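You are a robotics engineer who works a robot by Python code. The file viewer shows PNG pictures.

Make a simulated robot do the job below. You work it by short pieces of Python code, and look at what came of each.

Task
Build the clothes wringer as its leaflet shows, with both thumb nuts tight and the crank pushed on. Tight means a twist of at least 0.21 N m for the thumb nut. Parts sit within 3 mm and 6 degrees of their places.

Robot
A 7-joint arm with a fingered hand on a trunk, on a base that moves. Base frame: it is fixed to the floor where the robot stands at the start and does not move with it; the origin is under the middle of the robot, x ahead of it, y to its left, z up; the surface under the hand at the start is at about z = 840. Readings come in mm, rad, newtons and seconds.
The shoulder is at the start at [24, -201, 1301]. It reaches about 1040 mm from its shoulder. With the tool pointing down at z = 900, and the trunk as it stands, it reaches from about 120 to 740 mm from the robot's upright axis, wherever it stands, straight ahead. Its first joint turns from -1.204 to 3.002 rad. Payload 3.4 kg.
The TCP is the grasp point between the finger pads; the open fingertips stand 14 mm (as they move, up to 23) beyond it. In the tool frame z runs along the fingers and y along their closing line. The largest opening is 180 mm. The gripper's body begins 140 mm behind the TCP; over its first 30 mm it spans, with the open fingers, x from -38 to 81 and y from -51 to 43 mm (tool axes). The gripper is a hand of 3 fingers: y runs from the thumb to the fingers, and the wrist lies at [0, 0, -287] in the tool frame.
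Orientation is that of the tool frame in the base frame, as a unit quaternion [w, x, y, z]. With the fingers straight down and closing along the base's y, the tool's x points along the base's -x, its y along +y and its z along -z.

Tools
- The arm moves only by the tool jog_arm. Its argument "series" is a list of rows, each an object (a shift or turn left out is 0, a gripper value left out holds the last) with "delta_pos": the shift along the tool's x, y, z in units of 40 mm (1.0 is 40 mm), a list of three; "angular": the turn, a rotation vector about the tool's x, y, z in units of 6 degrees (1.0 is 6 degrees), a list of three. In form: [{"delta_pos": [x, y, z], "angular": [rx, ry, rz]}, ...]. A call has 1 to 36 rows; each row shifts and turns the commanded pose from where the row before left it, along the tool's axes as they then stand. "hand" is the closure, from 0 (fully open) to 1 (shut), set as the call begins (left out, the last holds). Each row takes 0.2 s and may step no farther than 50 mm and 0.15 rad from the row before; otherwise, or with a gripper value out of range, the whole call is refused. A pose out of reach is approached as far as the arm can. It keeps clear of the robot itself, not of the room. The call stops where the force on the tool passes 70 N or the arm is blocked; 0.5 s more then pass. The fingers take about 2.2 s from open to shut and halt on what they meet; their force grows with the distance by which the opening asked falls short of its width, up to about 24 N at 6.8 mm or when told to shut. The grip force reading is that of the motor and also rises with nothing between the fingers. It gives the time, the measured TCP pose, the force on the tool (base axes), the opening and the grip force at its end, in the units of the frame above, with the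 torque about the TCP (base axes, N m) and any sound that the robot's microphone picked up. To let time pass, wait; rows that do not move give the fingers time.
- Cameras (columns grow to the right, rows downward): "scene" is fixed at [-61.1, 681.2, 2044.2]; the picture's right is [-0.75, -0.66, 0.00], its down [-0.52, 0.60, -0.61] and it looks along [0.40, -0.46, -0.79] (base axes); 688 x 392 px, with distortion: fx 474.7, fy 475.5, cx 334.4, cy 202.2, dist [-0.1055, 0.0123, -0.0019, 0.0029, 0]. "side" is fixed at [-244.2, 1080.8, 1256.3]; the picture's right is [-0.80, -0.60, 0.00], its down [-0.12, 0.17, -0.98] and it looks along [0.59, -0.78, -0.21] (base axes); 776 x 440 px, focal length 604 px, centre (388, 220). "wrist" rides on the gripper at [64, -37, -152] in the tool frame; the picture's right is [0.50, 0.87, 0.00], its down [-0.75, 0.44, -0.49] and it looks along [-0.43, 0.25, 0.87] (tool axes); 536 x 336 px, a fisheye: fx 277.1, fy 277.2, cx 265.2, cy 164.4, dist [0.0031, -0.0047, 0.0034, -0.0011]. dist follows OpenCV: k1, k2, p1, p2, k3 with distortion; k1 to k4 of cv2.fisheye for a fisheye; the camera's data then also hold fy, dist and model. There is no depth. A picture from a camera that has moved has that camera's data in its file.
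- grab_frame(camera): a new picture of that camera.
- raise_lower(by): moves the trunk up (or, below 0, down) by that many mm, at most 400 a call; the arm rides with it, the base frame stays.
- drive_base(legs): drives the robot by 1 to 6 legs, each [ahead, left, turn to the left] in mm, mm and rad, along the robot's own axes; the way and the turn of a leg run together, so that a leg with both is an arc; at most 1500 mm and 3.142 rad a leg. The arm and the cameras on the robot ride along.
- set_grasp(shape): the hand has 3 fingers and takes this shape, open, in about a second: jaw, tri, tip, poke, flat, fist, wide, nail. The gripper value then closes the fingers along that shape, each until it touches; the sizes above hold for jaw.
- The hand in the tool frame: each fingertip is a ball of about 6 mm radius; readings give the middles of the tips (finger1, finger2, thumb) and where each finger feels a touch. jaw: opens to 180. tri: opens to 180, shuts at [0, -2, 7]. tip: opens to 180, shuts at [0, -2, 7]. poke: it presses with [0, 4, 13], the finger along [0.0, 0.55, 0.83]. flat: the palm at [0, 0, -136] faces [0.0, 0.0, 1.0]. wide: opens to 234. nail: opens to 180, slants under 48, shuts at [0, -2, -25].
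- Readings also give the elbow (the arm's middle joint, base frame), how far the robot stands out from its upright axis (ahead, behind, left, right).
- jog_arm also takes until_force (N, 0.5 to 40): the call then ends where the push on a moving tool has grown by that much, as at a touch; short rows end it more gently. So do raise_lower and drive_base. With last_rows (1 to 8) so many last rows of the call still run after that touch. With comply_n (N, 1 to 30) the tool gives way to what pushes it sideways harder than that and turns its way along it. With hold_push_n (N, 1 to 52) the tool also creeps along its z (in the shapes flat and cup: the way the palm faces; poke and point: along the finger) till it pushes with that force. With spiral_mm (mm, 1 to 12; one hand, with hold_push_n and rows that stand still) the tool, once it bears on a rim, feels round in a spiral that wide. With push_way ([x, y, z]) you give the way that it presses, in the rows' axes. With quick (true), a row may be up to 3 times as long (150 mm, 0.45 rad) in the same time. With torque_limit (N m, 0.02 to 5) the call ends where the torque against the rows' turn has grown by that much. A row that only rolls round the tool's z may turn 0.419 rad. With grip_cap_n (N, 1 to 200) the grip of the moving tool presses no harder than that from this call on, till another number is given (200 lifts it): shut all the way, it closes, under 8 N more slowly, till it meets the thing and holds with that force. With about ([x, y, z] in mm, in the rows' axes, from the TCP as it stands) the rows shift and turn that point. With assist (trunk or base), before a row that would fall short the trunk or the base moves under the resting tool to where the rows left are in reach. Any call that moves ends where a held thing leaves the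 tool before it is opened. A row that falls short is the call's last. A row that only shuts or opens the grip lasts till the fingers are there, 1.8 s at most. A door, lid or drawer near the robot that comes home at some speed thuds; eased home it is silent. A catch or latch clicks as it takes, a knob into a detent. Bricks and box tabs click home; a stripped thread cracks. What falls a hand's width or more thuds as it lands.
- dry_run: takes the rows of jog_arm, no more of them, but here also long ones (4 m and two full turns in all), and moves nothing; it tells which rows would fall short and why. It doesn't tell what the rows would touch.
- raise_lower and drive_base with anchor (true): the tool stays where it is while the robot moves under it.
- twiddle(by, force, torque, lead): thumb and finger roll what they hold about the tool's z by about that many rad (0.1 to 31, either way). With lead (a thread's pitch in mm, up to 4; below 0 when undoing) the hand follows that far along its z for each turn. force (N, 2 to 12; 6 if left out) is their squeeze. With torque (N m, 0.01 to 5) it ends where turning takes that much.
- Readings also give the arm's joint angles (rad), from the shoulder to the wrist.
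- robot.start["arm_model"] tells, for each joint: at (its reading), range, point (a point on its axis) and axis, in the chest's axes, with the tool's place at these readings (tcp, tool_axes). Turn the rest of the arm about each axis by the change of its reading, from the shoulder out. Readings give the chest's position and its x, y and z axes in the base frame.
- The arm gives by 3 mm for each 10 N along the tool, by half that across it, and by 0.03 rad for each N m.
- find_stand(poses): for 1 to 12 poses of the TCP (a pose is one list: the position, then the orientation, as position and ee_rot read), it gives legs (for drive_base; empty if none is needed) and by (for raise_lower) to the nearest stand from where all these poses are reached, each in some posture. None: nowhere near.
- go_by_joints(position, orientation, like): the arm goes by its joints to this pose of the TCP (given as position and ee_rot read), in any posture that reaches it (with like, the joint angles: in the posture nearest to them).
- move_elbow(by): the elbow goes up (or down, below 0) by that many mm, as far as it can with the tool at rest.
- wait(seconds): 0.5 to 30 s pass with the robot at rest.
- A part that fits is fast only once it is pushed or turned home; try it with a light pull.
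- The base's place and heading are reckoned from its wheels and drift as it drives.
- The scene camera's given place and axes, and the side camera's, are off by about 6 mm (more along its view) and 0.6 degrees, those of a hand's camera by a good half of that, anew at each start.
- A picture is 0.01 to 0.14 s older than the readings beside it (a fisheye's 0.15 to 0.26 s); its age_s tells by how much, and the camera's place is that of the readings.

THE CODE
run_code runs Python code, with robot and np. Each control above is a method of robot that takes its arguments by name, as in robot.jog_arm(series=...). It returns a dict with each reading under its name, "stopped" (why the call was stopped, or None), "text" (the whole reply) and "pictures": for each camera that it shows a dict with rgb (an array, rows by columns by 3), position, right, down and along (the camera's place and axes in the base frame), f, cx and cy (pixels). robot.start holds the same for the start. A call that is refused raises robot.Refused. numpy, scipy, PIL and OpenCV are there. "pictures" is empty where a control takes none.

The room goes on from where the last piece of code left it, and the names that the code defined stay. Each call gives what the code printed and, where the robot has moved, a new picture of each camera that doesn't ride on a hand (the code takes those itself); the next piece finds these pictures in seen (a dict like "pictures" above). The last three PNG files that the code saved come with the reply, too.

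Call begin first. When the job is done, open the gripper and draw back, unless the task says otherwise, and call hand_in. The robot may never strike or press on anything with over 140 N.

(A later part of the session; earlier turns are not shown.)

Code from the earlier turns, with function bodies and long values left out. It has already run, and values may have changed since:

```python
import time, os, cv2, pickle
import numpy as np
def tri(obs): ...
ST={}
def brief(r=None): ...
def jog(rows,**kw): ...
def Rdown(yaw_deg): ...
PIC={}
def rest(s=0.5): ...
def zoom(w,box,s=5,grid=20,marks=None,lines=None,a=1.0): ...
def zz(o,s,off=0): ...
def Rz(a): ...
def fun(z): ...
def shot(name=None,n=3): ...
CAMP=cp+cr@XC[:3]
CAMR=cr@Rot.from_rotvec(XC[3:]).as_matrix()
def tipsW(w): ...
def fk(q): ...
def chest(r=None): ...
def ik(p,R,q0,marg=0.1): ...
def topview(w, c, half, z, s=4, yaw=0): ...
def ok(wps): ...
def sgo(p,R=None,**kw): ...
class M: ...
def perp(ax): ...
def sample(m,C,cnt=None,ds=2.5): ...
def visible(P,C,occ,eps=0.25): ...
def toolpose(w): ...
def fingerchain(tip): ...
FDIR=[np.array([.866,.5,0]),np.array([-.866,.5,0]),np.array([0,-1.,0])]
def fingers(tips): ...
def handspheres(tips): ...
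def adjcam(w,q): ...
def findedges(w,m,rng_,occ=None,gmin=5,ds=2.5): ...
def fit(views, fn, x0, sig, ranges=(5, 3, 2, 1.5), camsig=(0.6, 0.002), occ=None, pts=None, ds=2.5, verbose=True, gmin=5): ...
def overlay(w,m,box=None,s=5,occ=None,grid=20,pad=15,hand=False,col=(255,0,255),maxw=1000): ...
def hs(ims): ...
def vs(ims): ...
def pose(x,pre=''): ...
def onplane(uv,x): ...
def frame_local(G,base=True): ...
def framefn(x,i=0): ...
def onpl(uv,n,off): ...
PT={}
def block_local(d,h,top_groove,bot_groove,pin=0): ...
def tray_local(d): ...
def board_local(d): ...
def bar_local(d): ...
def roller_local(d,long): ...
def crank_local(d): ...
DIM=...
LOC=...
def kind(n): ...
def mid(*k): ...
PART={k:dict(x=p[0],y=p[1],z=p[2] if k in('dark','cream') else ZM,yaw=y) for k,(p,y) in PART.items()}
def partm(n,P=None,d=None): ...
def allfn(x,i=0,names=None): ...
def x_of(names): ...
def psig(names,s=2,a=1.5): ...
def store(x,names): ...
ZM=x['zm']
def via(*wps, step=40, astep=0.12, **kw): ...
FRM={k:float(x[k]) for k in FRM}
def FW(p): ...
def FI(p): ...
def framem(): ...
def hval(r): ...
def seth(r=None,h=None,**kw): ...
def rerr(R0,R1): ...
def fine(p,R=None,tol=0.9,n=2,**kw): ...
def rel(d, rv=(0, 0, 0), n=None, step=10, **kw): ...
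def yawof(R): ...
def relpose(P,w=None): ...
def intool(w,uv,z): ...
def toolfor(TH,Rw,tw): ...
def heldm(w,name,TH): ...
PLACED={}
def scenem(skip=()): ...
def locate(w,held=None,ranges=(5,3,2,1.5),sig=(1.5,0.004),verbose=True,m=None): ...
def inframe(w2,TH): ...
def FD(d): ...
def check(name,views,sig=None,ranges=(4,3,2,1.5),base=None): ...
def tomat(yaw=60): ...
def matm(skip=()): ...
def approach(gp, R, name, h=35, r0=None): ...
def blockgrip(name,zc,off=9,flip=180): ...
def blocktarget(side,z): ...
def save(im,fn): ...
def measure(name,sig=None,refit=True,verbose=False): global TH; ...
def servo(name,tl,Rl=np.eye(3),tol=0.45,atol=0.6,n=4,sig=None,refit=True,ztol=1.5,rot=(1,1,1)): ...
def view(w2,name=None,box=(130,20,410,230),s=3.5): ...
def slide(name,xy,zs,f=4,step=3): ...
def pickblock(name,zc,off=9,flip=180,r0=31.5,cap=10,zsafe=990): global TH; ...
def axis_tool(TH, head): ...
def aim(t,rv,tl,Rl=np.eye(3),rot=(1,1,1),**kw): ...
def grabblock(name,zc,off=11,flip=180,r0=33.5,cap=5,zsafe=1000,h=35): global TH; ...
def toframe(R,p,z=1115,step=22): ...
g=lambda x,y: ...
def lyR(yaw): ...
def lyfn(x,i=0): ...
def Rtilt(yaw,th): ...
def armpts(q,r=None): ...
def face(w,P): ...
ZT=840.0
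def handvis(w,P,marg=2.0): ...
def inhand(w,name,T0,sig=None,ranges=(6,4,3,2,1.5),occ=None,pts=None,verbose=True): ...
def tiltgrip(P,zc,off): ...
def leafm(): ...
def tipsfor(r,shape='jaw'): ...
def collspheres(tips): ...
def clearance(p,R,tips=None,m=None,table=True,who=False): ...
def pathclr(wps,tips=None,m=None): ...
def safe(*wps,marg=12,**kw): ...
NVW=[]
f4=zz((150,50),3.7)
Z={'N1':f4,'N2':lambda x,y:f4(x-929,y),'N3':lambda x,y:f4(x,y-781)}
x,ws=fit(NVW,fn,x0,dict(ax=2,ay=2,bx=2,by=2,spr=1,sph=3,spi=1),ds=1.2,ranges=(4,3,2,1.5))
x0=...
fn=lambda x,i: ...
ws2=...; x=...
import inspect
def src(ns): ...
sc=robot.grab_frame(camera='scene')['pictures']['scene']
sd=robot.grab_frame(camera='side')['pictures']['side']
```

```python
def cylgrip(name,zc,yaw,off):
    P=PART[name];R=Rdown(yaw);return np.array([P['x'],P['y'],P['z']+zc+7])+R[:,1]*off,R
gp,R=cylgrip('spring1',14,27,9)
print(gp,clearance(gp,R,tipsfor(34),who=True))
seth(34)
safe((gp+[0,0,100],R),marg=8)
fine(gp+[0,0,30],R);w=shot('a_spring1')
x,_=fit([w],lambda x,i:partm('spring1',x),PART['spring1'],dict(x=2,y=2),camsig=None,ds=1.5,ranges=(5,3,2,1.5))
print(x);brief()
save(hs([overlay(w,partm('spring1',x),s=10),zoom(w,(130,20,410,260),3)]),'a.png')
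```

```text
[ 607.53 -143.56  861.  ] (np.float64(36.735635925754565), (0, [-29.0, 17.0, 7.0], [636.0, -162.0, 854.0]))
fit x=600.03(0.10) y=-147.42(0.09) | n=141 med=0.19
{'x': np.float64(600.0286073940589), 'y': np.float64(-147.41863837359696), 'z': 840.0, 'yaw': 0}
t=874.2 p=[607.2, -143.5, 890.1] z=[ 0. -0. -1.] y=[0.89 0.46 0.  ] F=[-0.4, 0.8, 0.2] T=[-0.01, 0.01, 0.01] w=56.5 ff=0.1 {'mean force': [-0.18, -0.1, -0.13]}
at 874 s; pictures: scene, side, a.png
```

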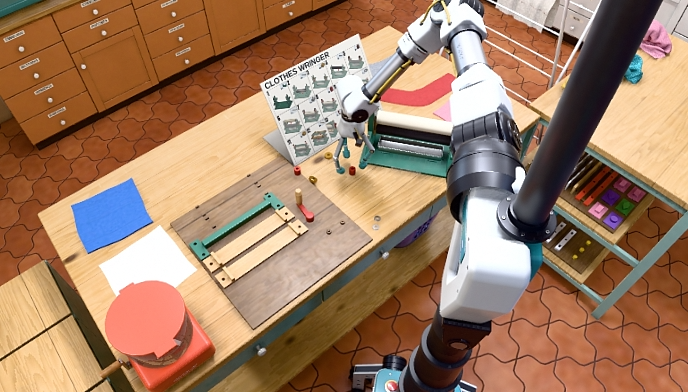

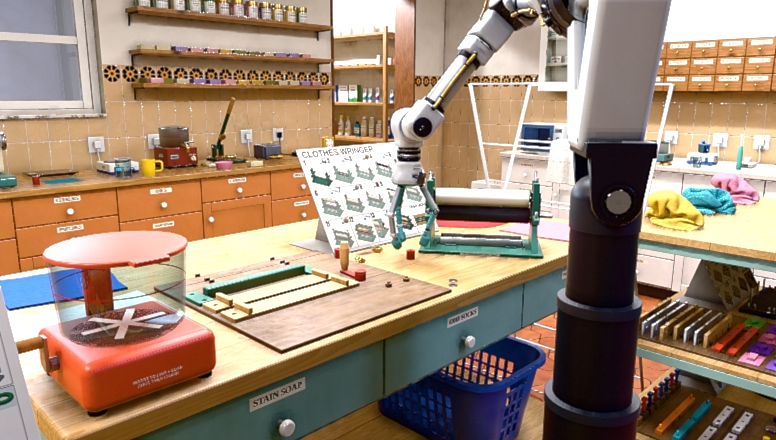

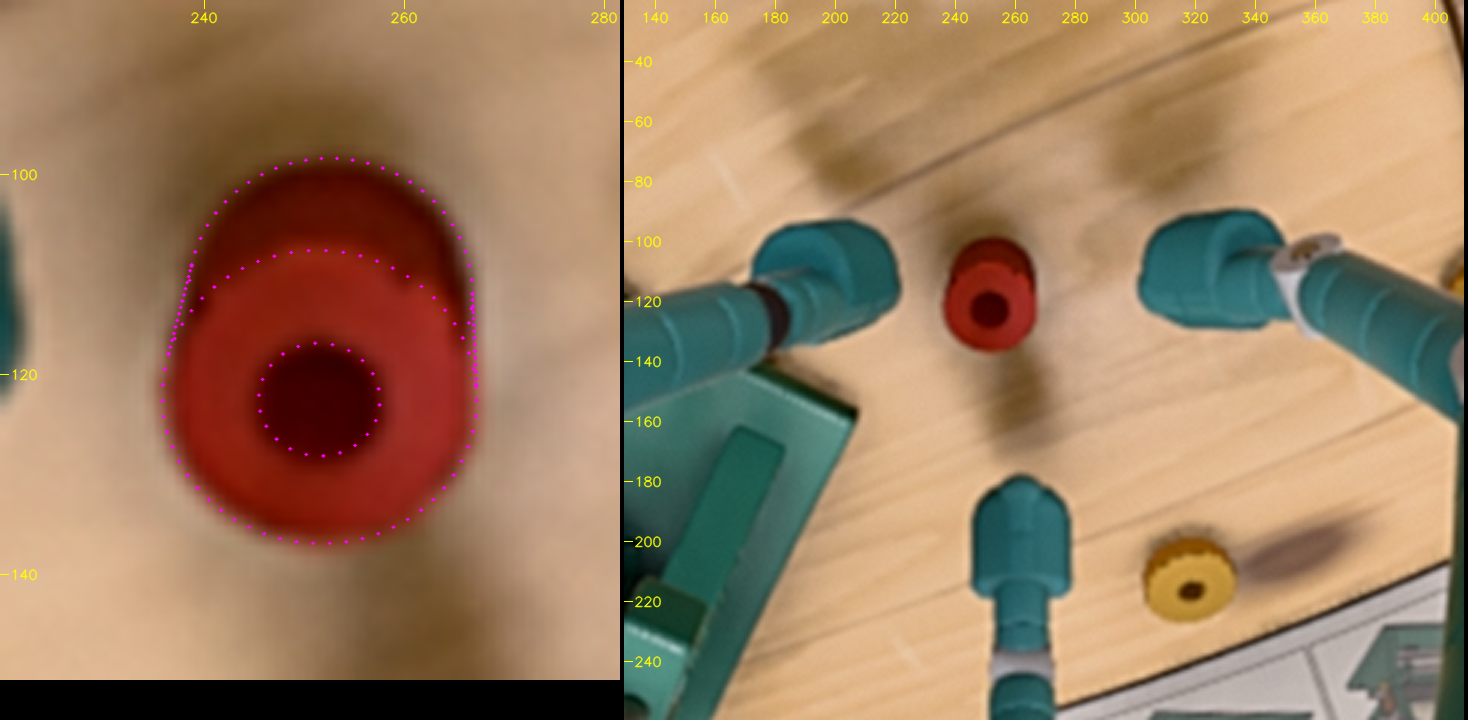

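```python
PART['spring1']=x
gp,R=cylgrip('spring1',12,27,9)
r=rel(gp-ST['p'],rerr(ST['R'],R),step=8,until_force=3);brief()
w=shot('g0');T0=relpose(PART['spring1'],w);T1,m=inhand(w,'spring1',T0,sig=dict(x=2,y=2,z=.5));print(T0[1],T1[1])
if abs(T1[1][0])>0.7:
    rel(ST['R']@[T1[1][0],0,0])
r=jog([{}]*12,hand=1.0,grip_cap_n=5);brief();print(r['fingertips'],r.get('touch'))
w=shot('g');TH,m=inhand(w,'spring1',T1,sig=dict(x=3,y=5,z=.5,a=2,b=2));print(TH[1])
save(zoom(w,(180,60,340,200),7),'a.png');save(overlay(w,m,s=10),'b.png')
```

```text
t=876.0 p=[606.7, -142.9, 859.6] z=[-0. -0. -1.] y=[ 0.89  0.46 -0.  ] F=[0.4, -1.0, -0.9] T=[0.02, -0.03, 0.02] w=56.5 ff=0.0 {"joints allow a turn about the tool's z of": [2.618, -3.316]}
fit x=-0.59(0.18) y=0.04(0.10) z=-0.64(0.41) | n=141 med=0.23
[-0.62 -8.31 20.1 ] [-1.21 -8.27 19.47]
t=881.0 p=[607.8, -144.1, 859.7] z=[-0. -0. -1.] y=[ 0.89  0.46 -0.  ] F=[0.1, 0.2, -0.3] T=[0.01, 0.02, 0.02] w=17.0 ff=4.9 {'mean force': [-0.11, -0.09, 0.03], 'touch': [[10.7, 5.9, 7.7], [-8.1, 7.6, 7.4], [1.0, -8.9, 7.3]], "joints allow a turn about the tool's z of": [2.618, -3.316]}
[[13.9, 8.3, 7.1], [-12.7, 8.3, 6.8], [-0.2, -12.3, 6.9]] [[10.7, 5.9, 7.7], [-8.1, 7.6, 7.4], [1.0, -8.9, 7.3]]
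fit x=-0.96(0.64) y=-3.28(0.48) z=0.00(0.50) a=-0.19(1.40) b=-0.09(1.67) | n=29 med=0.32
[ -2.16 -11.54  19.47]
at 882 s; pictures: scene, side, a.png, b.png
```

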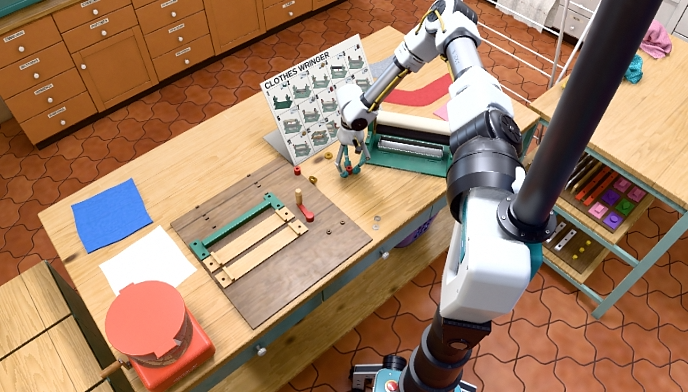

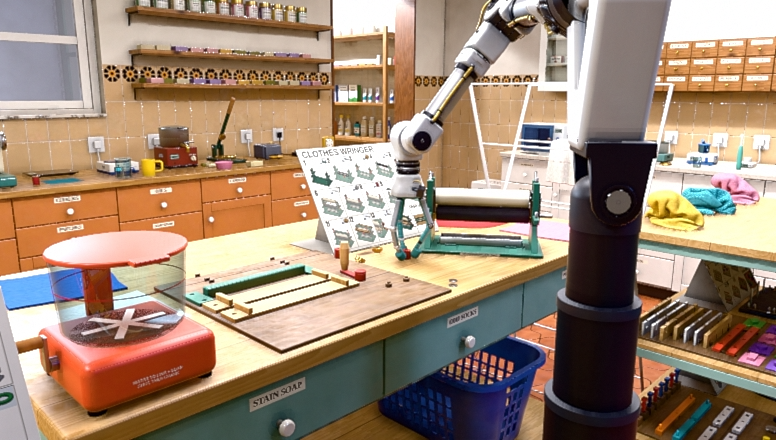

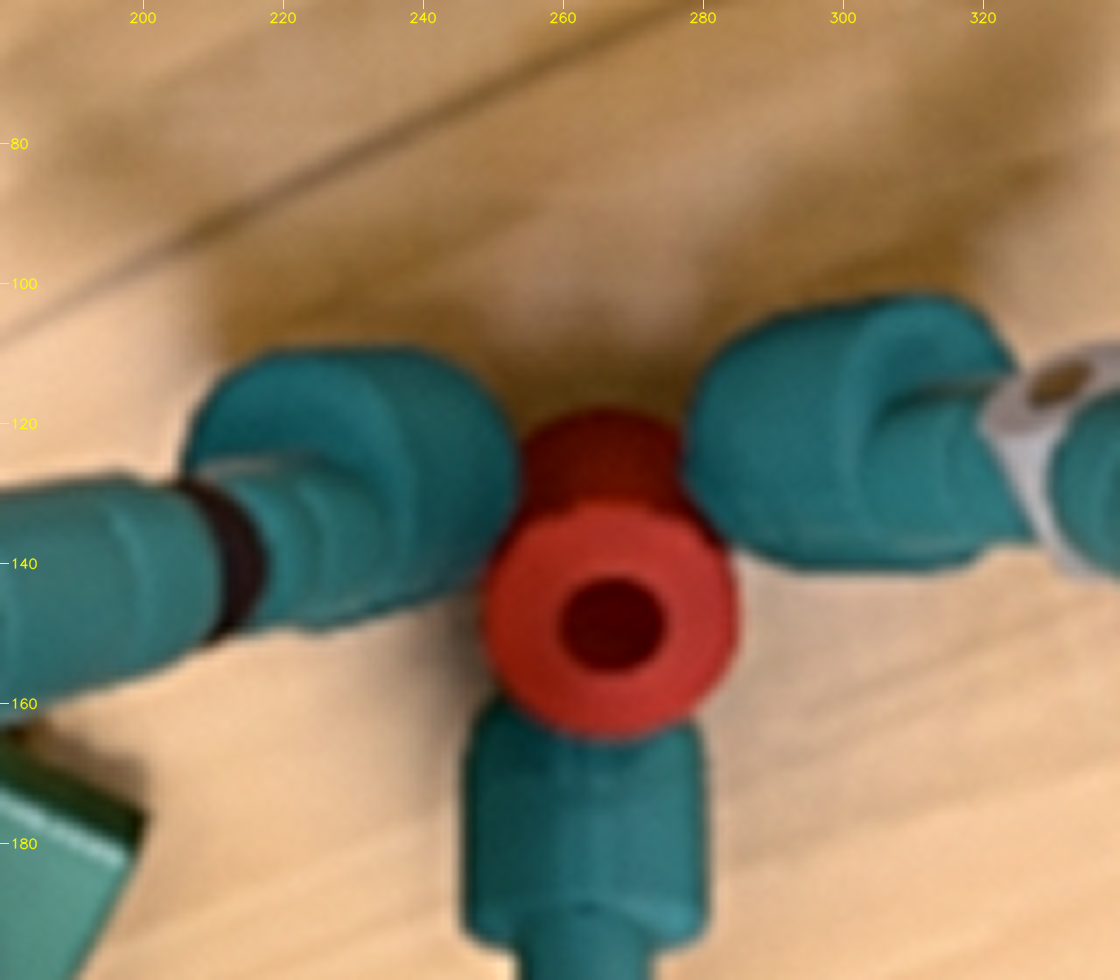

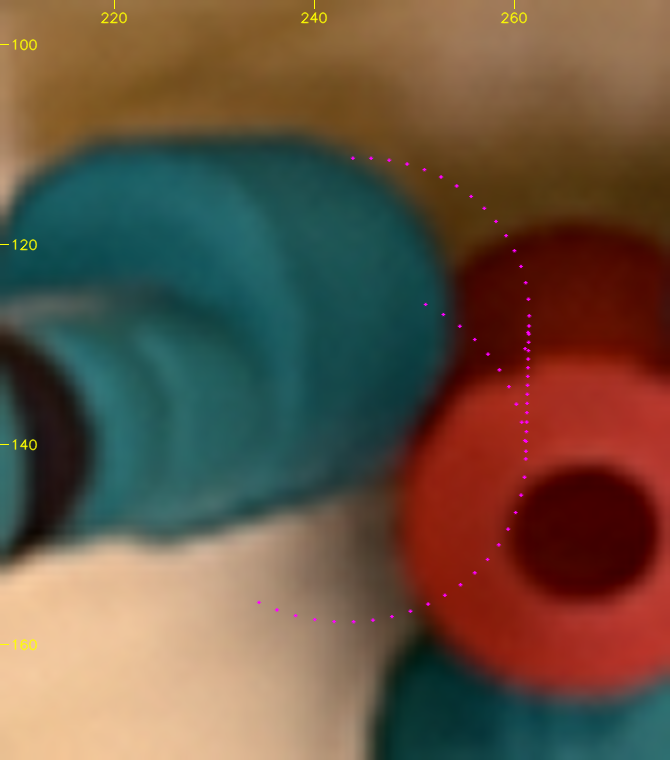

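```python
TH,m=inhand(w,'spring1',(np.array(T1[0]),np.array([0.9,1.8,19.6])),sig=dict(x=2,y=2,z=.5,a=1,b=1));print(TH[1])
seth(21)
rel([0,0,7],step=7);brief()
w=shot('g0');T1,m=inhand(w,'spring1',(TH[0],TH[1]+[0,0,7]),sig=dict(x=2,y=2,z=.7));print(T1[1])
im0=overlay(w,m,s=10)
r=jog([{}]*10,hand=1.0,grip_cap_n=5);brief();print(r['fingertips'],r.get('touch'))
w=shot('g');TH,m=inhand(w,'spring1',T1,sig=dict(x=2,y=2,z=.5,a=1,b=1));print(TH[1])
rel([0,0,3],step=3)
for i in range(3):
    rest(3);w=shot('g2');TH,m=inhand(w,'spring1',TH,sig=dict(x=1,y=1,z=.7,a=2,b=2),ranges=(3,2,1.5));print(TH[1],ST['r']['fingertips'],ST['r'].get('touch'),ST['r']['finger_force'])
save(hs([im0,overlay(w,m,s=10)]),'b.png')
```

```text
fit x=-0.07(0.38) y=1.34(0.37) z=-0.17(0.46) a=0.11(0.86) b=0.09(0.78) | n=81 med=0.31
[ 0.83  3.14 19.43]
t=883.9 p=[608.6, -143.6, 865.7] z=[ 0.  0. -1.] y=[0.89 0.46 0.  ] F=[-1.2, 0.2, 0.1] T=[0.01, -0.05, 0.0] w=30.1 ff=0.1 {"joints allow a turn about the tool's z of": [2.618, -3.316]}
fit x=0.02(0.22) y=-1.08(0.16) z=-0.54(0.56) | n=124 med=0.24
[ 0.85  2.07 25.89]
t=887.2 p=[608.5, -143.7, 865.6] z=[-0. -0. -1.] y=[ 0.89  0.46 -0.  ] F=[-0.4, 0.5, 0.2] T=[-0.01, -0.01, -0.01] w=17.1 ff=4.8 {'mean force': [0.04, 0.21, 0.17], 'touch': [[9.8, 5.7, 6.9], [-8.4, 7.3, 6.7], [0.9, -10.2, 7.5]], "joints allow a turn about the tool's z of": [2.618, -3.316]}
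[[13.9, 7.6, 7.1], [-13.2, 8.1, 6.6], [-0.4, -13.4, 6.8]] [[9.8, 5.7, 6.9], [-8.4, 7.3, 6.7], [0.9, -10.2, 7.5]]
fit x=-0.90(0.33) y=-0.04(0.33) z=-0.20(0.47) a=-0.12(0.82) b=-0.21(0.72) | n=64 med=0.27
[-0.05  2.02 25.69]
fit x=0.31(0.40) y=-0.08(0.45) z=-0.24(0.60) a=0.60(1.20) b=0.69(0.95) | n=66 med=0.25
[ 0.26  1.95 25.45] [[13.9, 7.6, 7.1], [-12.9, 8.6, 6.9], [-0.4, -13.4, 6.8]] [[10.1, 6.3, 7.4], [-7.7, 6.5, 6.4], [1.1, -9.2, 6.9]] 5.6
fit x=0.10(0.39) y=-0.10(0.43) z=-0.04(0.60) a=-0.71(1.14) b=-0.55(0.91) | n=62 med=0.21
[ 0.36  1.84 25.41] [[13.5, 8.0, 8.0], [-11.2, 7.7, 6.7], [-0.4, -13.4, 6.8]] [[11.0, 5.9, 8.5], [-8.2, 6.8, 6.9], [0.9, -9.1, 7.0]] 5.3
fit x=0.03(0.41) y=0.11(0.45) z=-0.17(0.60) a=0.13(1.17) b=0.25(0.98) | n=60 med=0.20
[ 0.39  1.96 25.23] [[13.3, 7.4, 7.5], [-11.2, 7.7, 6.7], [-0.4, -13.4, 6.8]] [[9.8, 5.9, 6.8], [-8.1, 7.3, 7.1], [1.5, -9.4, 6.1]] 5.2
at 899 s; pictures: scene, side, b.png
```

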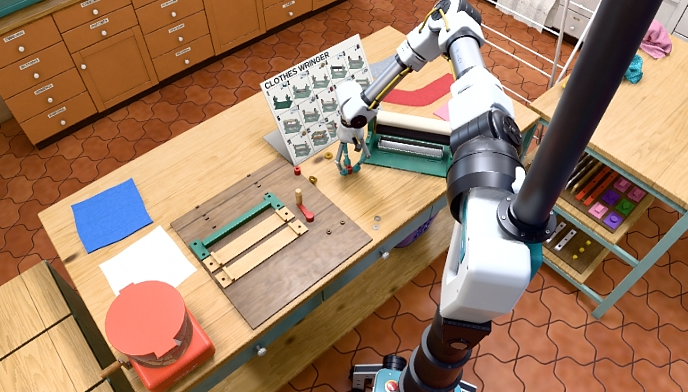

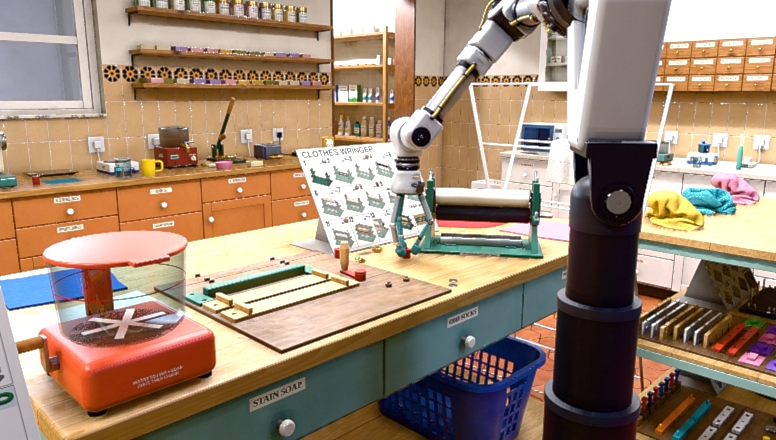

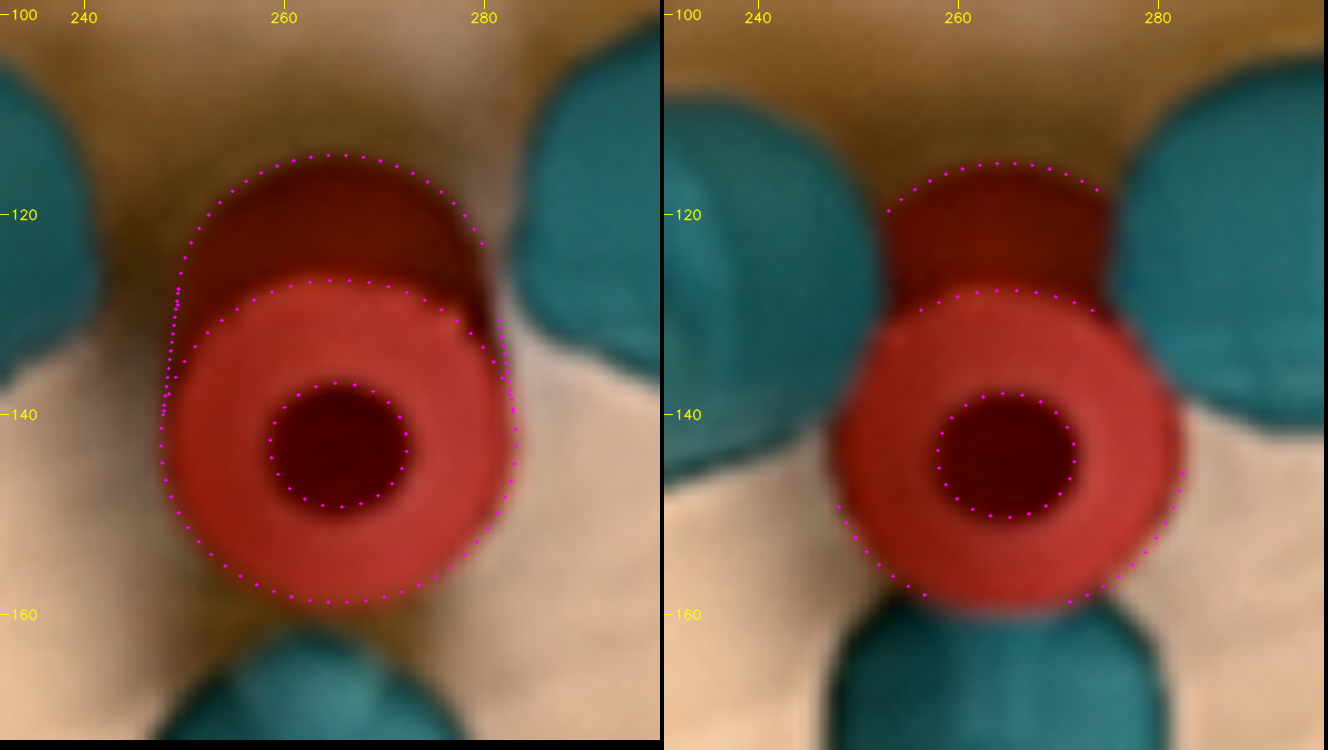

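```python
R=Rdown(27)
TH=(R.T@Rz(FRM['fyaw']),np.array([0.3,1.95,25.6]))
def over(tl,R): return FW(tl)-R@TH[1]
via(([ST['p'][0],ST['p'][1]+5,1100],R),(over([-137,0,1075],R),R),step=20)
fine(over([-137,0,1050],R),R,step=12)
t,rv,w2=measure('spring1',sig=dict(x=.7,y=.7,z=.3,a=1,b=1),verbose=True);print(t,rv,TH[1])
x,_=fit([w2],lambda x,i:LOC['cap'](DIM).tf(Rz(FRM['fyaw']),FW([x['x'],x['y'],x['z']])),dict(zip('xyz',PLACED['cap1'][1])),dict(x=1,y=1,z=1),camsig=None,occ=scenem(('cap1',))+heldm(w2,'spring1',TH),ds=1.5,ranges=(3,2,1.5))
save(view(w2,'spring1',box=(190,50,350,190),s=7),'a.png');save(zoom(w2,(190,50,350,190),7),'b.png')
```

```text
fit x=-0.21(0.27) y=0.31(0.30) z=-0.07(0.29) a=0.21(0.75) b=-0.15(0.65) | n=57 med=0.26
fit  | n=936 med=0.25
[-137.42   -0.06 1049.84] [ 0.18 -0.5  -0.06] [ 0.09  2.26 25.53]
fit x=-135.49(0.18) y=0.38(0.35) z=982.92(0.97) | n=65 med=0.30
at 907 s; pictures: scene, side, a.png, b.png
```

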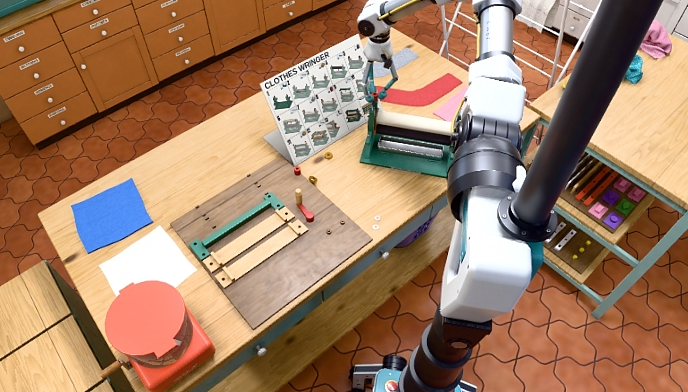

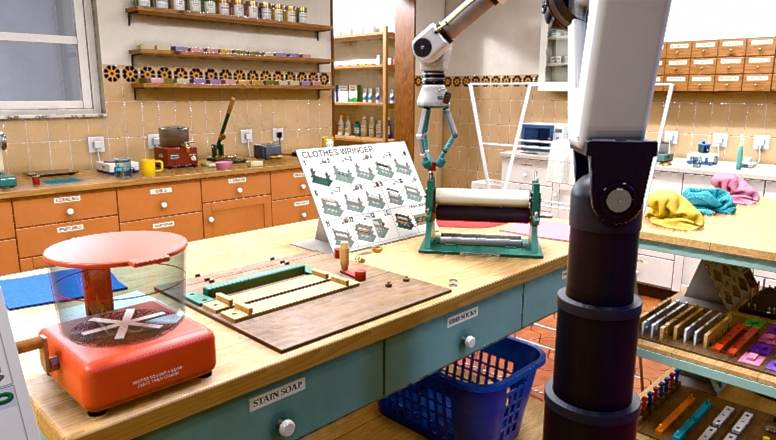

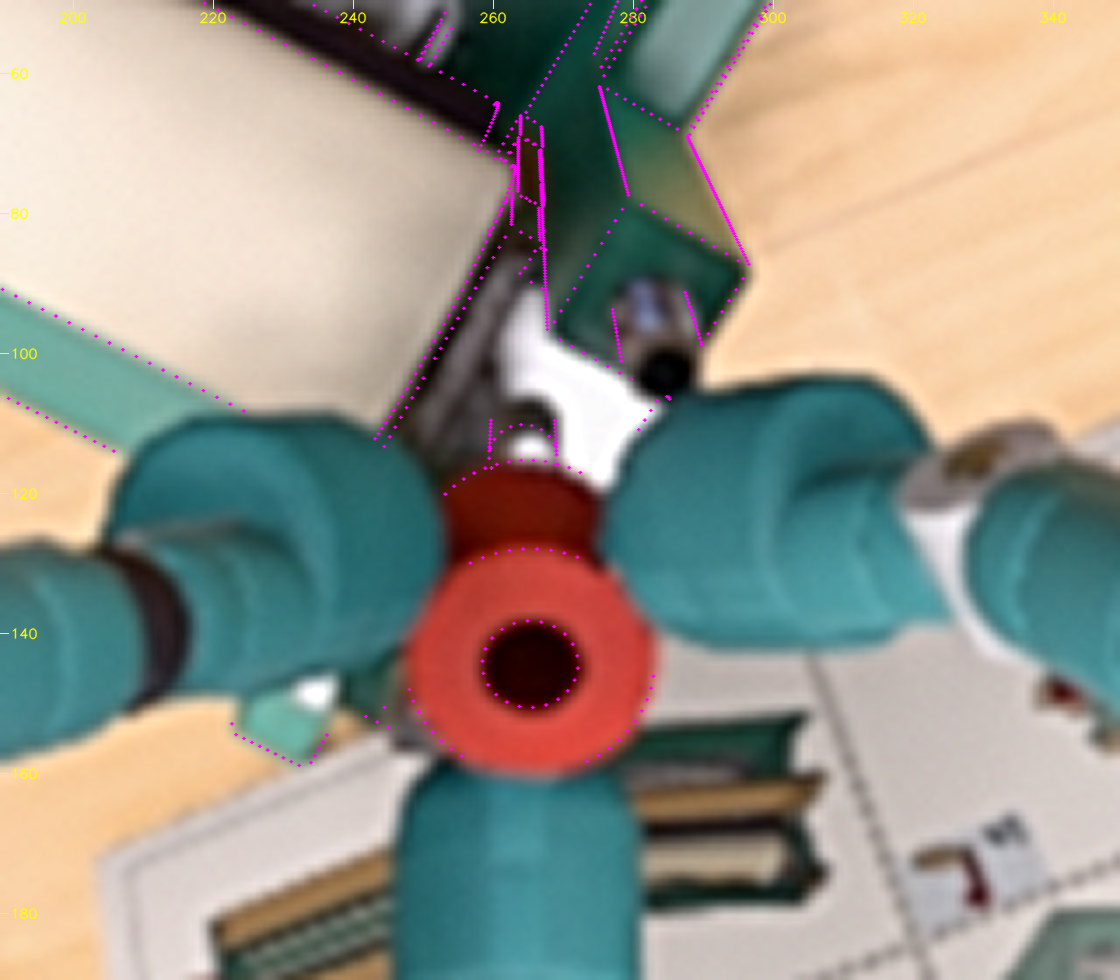

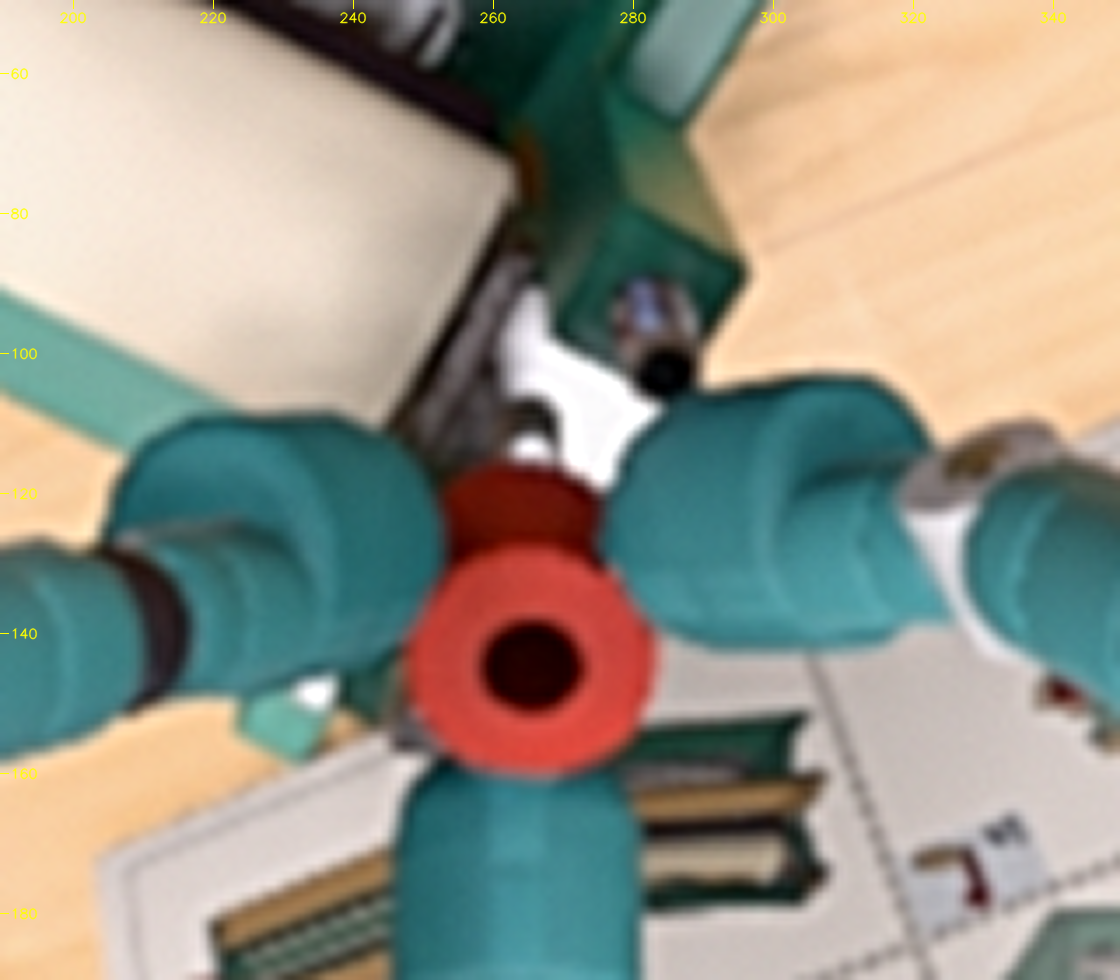

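```python
sg=dict(x=.5,y=.5,z=.2,a=.5,b=.5)
TH=(R.T@Rz(FRM['fyaw']),TH[1])
r=aim(t,rv,[-136.9,0,1030],rot=(0,0,0),step=6,until_force=2.5);brief()
w2=servo('spring1',[-136.9,0,1021],sig=sg,rot=(0,0,0),tol=0.4,n=4)
t,rv,w2=measure('spring1',sig=sg);print(t)
for z in (1018,1015.5,1013.5,1012):
    d=np.array([-136.9-t[0],0-t[1],z-t[2]]);d[:2]=np.clip(d[:2]*0.7,-1,1)
    r=rel(FD(d),step=1.5,until_force=2);s=r['stopped'];t,rv,w2=measure('spring1',sig=sg);print(z,t,rv,TH[1],ST['r']['mean force'],ST['r'].get('touch'),s)
    if s or abs(ST['r']['mean force'][2])>1: break
save(view(w2,'spring1',box=(190,50,350,190),s=7),'a.png')
```

```text
t=908.3 p=[629.6, -287.5, 1056.1] z=[-0.   -0.01 -1.  ] y=[ 0.89  0.46 -0.01] F=[-0.5, 0.4, 0.4] T=[-0.02, -0.01, 0.0] w=16.3 ff=5.3 {'touch': [[10.6, 5.7, 6.9], [-8.0, 7.3, 6.5], [1.3, -9.2, 6.3]], "joints allow a turn about the tool's z of": [3.665, -2.793]}
  at [-137.32   -0.14 1029.19] turn left [-0.  0.  0.] TH [ 0.21  2.34 25.5 ] F [0.08, -0.17, 0.13]
  at [-137.23    0.19 1021.35] turn left [-0.  0.  0.] TH [ 0.16  2.4  25.48] F [0.52, 0.3, -0.37]
[-137.37    0.04 1021.39]
1018 [-137.32    0.28 1018.33] [-0.09 -0.59 -0.11] [ 0.2   2.59 25.43] [0.33, 0.24, -0.09] [[9.9, 7.0, 7.0], [-8.2, 6.7, 7.0], [1.8, -9.0, 6.9]] None
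1015.5 [-137.01    0.18 1015.56] [-0.13 -0.5  -0.12] [-0.13  2.73 25.37] [0.72, -0.1, 0.43] [[11.4, 6.4, 6.5], [-8.3, 7.5, 7.1], [1.3, -8.3, 6.9]] stopped in row 2: the force on the tool changed by as much as was asked; the commanded pose now lies on the row's line, as far along as the tool got
at 915 s; pictures: scene, side, a.png
```

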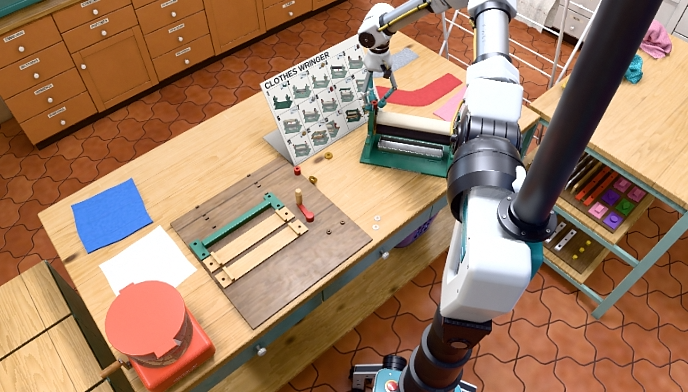

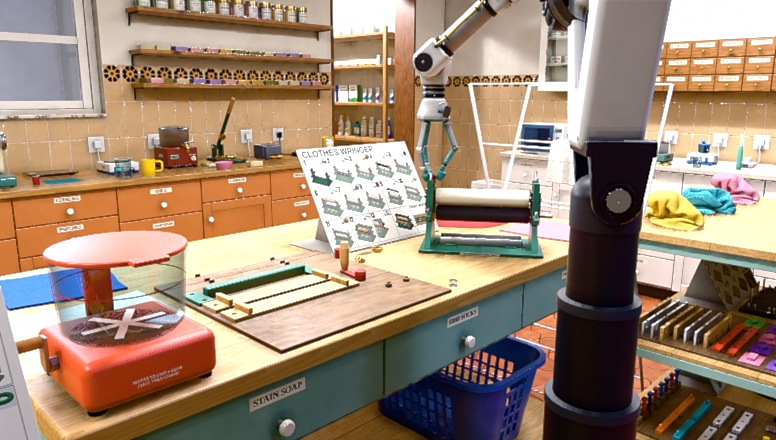

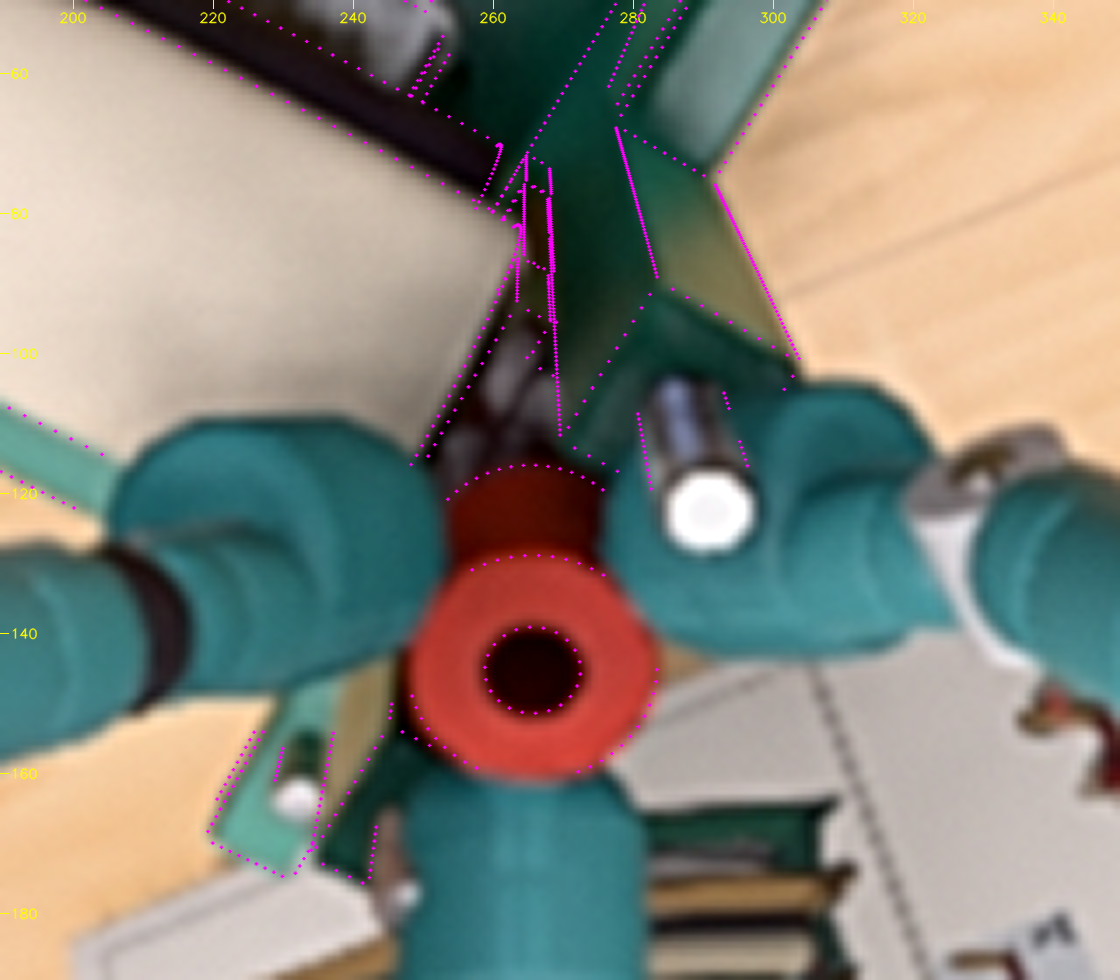

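```python
for i in range(3):
    r=rel([0,0,-1.3],step=1.5,until_force=3);s=r['stopped'];t,rv,w2=measure('spring1',sig=sg);print(t,rv,TH[1],ST['r']['mean force'],ST['r'].get('touch'),ST['r']['fingertips'],s)
    if s or abs(ST['r']['mean force'][2])>1.5: break
save(view(w2,'spring1',box=(190,50,350,190),s=7),'a.png')
```

```text
[-137.27    0.49 1014.77] [-0.13 -0.44 -0.11] [-0.27  2.65 25.34] [0.83, -0.95, 2.89] [[12.0, 6.1, 8.3], [-10.2, 7.4, 8.0], [0.1, -9.3, 7.3]] [[13.3, 8.2, 7.2], [-12.1, 8.3, 7.2], [-0.4, -13.4, 6.8]] None
at 916 s; pictures: scene, side, a.png
```

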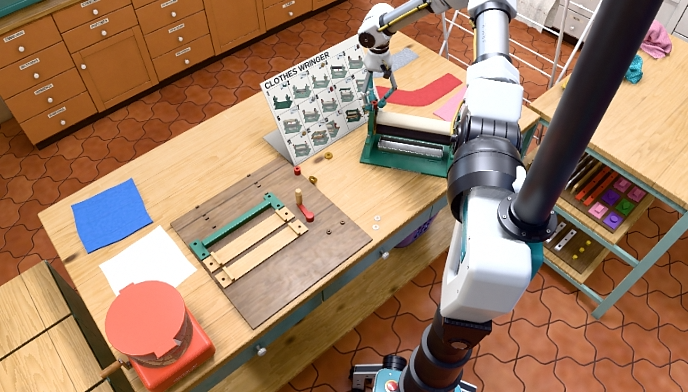

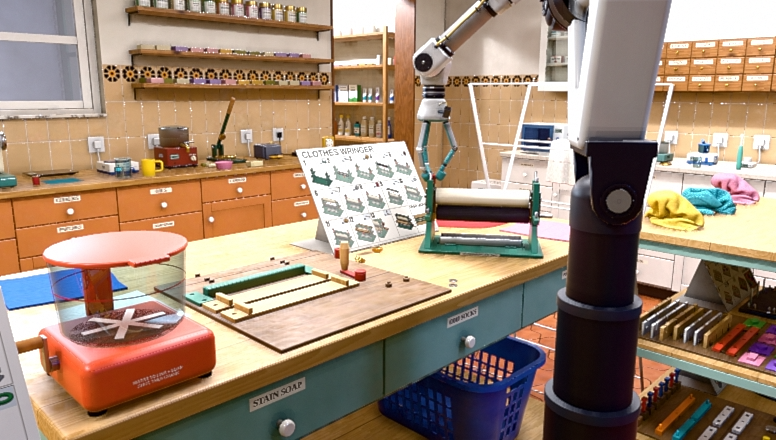

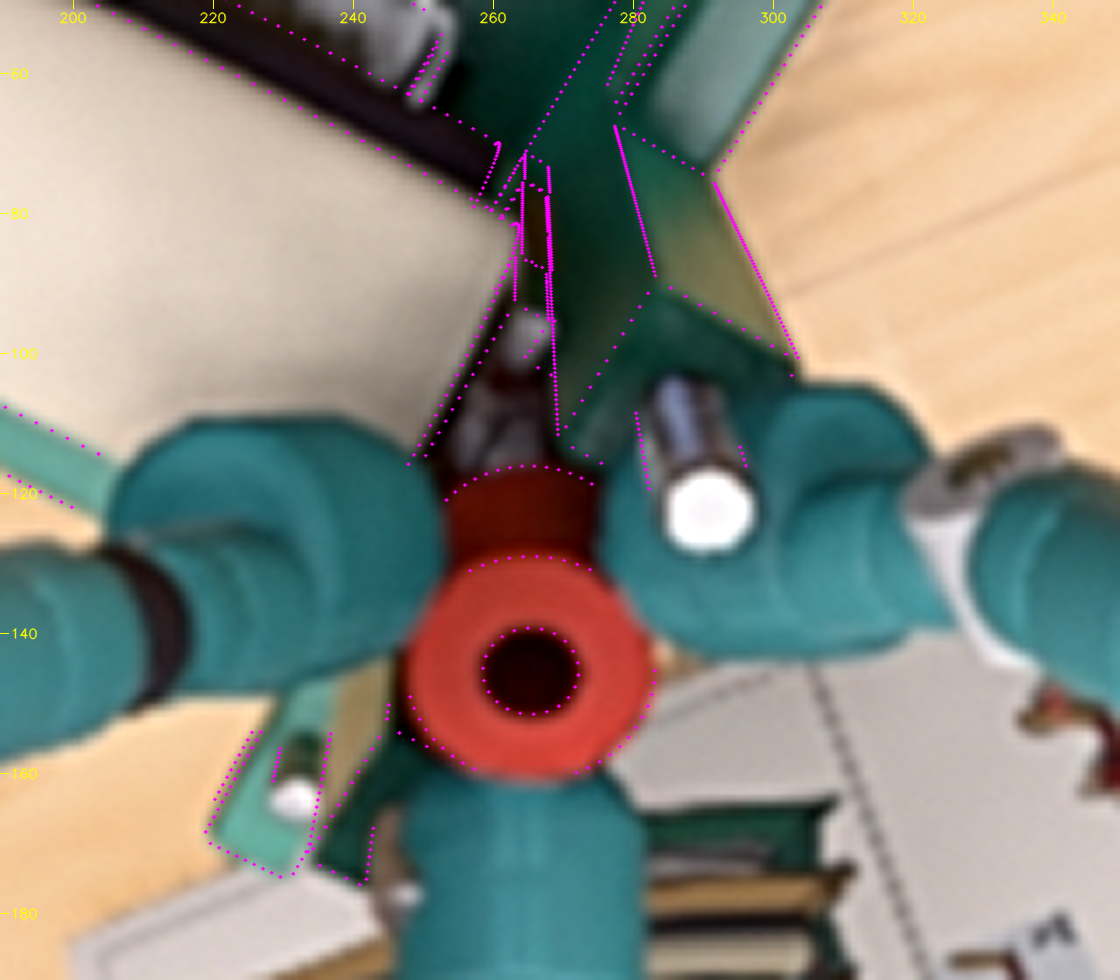

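```python
rel([0,0,0.7]);rest();brief()
seth(19.5);brief();print(ST['r']['fingertips'],ST['r'].get('touch'))
w=shot('r1');im1=zoom(w,(190,50,350,190),5)
rel([0,0,35],step=8,until_force=4);seth(45)
PLACED['spring1']=(np.eye(3),np.array([-137,0,1003.5]))
w=shot('r2');x,ws,m,o=check('spring1',[w],sig=dict(x=2,y=2,z=5,a=2,b=2))
save(hs([im1,overlay(ws[0],m,box=(210,50,330,160),s=7,occ=o)]),'a.png')
```

```text
t=916.8 p=[628.2, -287.6, 1041.9] z=[-0. -0. -1.] y=[ 0.89  0.46 -0.  ] F=[1.7, -1.2, 2.5] T=[0.0, -0.05, -0.02] w=16.8 ff=4.9 {'mean force': [1.29, -0.66, 2.06], 'touch': [[11.7, 5.8, 7.9], [-9.6, 7.1, 8.1], [1.1, -8.7, 7.0]]}
t=919.0 p=[628.5, -287.6, 1042.8] z=[ 0.   -0.01 -1.  ] y=[ 0.89  0.46 -0.  ] F=[0.4, 0.3, 5.6] T=[0.01, -0.03, 0.03] w=27.5 ff=0.0 {'mean force': [0.25, -0.35, 5.31], 'touch': [[22.4, 8.9, 14.1], [-18.6, 9.4, 14.7], None]}
[[20.5, 12.3, 6.3], [-18.0, 12.0, 8.0], [-0.1, -18.3, 6.9]] [[22.4, 8.9, 14.1], [-18.6, 9.4, 14.7], None]
fit x=-138.04(0.36) y=0.42(0.60) z=1003.94(1.53) a=0.48(1.05) b=-0.52(0.77) | n=92 med=0.24
at 923 s; pictures: scene, side, a.png
```

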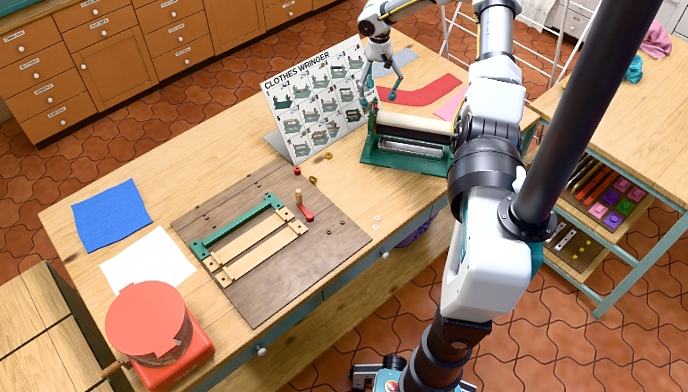

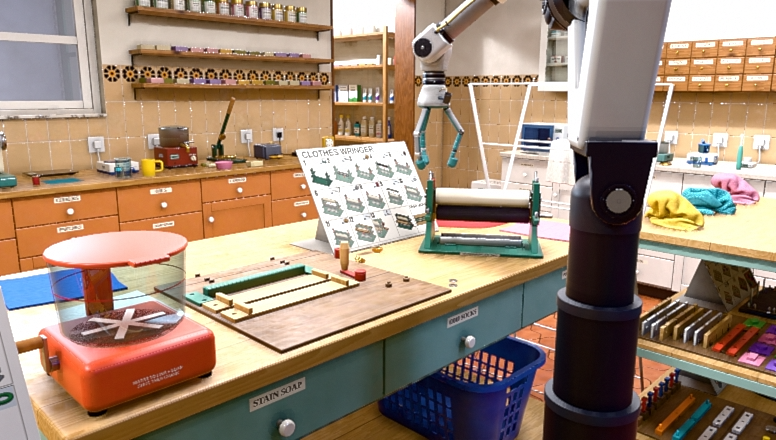

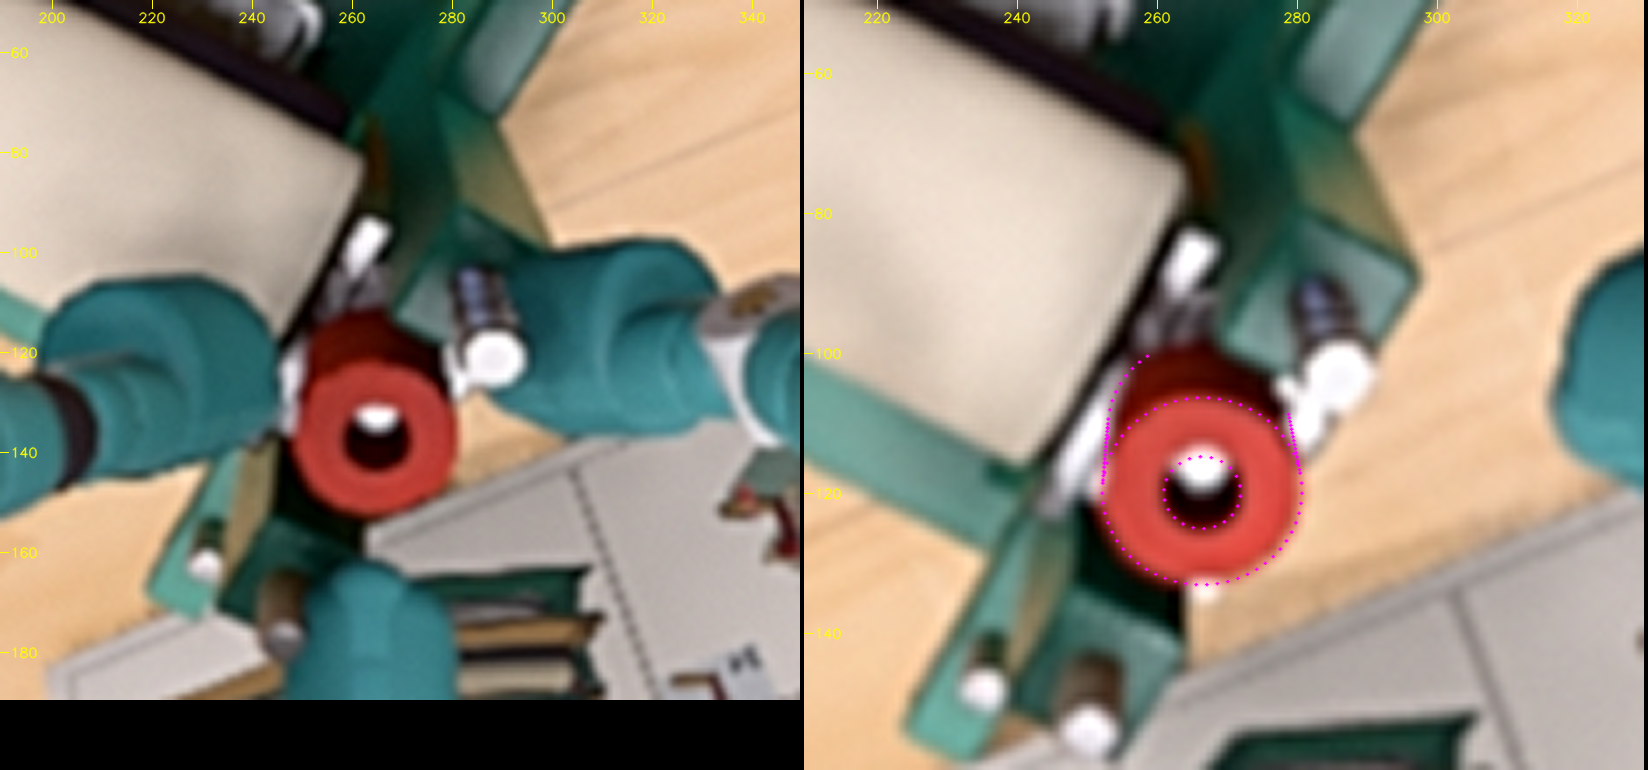

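```python
PLACED['spring1']=(np.eye(3),np.array([-137.6,0.2,1003.8]))
for yaw in (27,60,90,120,150,-30,0):
    gp,R=cylgrip('spring2',18.7,yaw,-2);print(yaw,clearance(gp,R,tipsfor(24),who=True))
```

```text
27 (np.float64(2.100233141277414), (79, [-43.0, 25.0, -23.0], [772.0, -49.0, 898.0]))
60 (np.float64(17.175836519229176), (79, [-43.0, 25.0, -23.0], [781.0, -23.0, 898.0]))
90 (np.float64(22.966934402084235), (79, [0.0, -24.0, 7.0], [732.0, -48.0, 868.0]))
120 (np.float64(12.125919042515875), (79, [0.0, -24.0, 7.0], [745.0, -44.0, 868.0]))
150 (np.float64(8.396934855754003), (79, [0.0, -26.0, 2.0], [757.0, -36.0, 874.0]))
-30 (np.float64(24.820615111083384), (79, [-21.0, 12.0, 7.0], [731.0, -45.0, 868.0]))
0 (np.float64(14.92773646252521), (79, [-21.0, 12.0, 7.0], [742.0, -42.0, 868.0]))
at 923 s; pictures: none, as the robot has not moved
```

```python
gp,R=cylgrip('spring2',18.7,90,-2)
seth(25)
safe((ST['p']+[0,0,25],None),([640,-120,1090],R),([690,-10,1000],R),(gp+[0,0,40],R),marg=15,step=30)
fine(gp+[0,0,28],R);w=shot('a_spring2')
x,_=fit([w],lambda x,i:partm('spring2',x),PART['spring2'],dict(x=2,y=2),camsig=None,ds=1.5,ranges=(5,3,2,1.5))
print(x);brief();PART['spring2']=x
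save(hs([overlay(w,partm('spring2',x),s=10),zoom(w,(130,20,410,260),3)]),'a.png')
```

```text
clearance [10.37 31.57 63.02 40.07]
Traceback (most recent call last):
  File "code100", line 3, in <module>
    safe((ST['p']+[0,0,25],None),([640,-120,1090],R),([690,-10,1000],R),(gp+[0,0,40],R),marg=15,step=30)
    ~~~~^^^^^^^^^^^^^^^^^^^^^^^^^^^^^^^^^^^^^^^^^^^^^^^^^^^^^^^^^^^^^^^^^^^^^^^^^^^^^^^^^^^^^^^^^^^^^^^^
  File "code86", line 27, in safe
    if c.min()<marg: print('clearance',c);raise Exception('too near')
                                          ^^^^^^^^^^^^^^^^^^^^^^^^^^^
Exception: too near
at 926 s; pictures: scene, side
```

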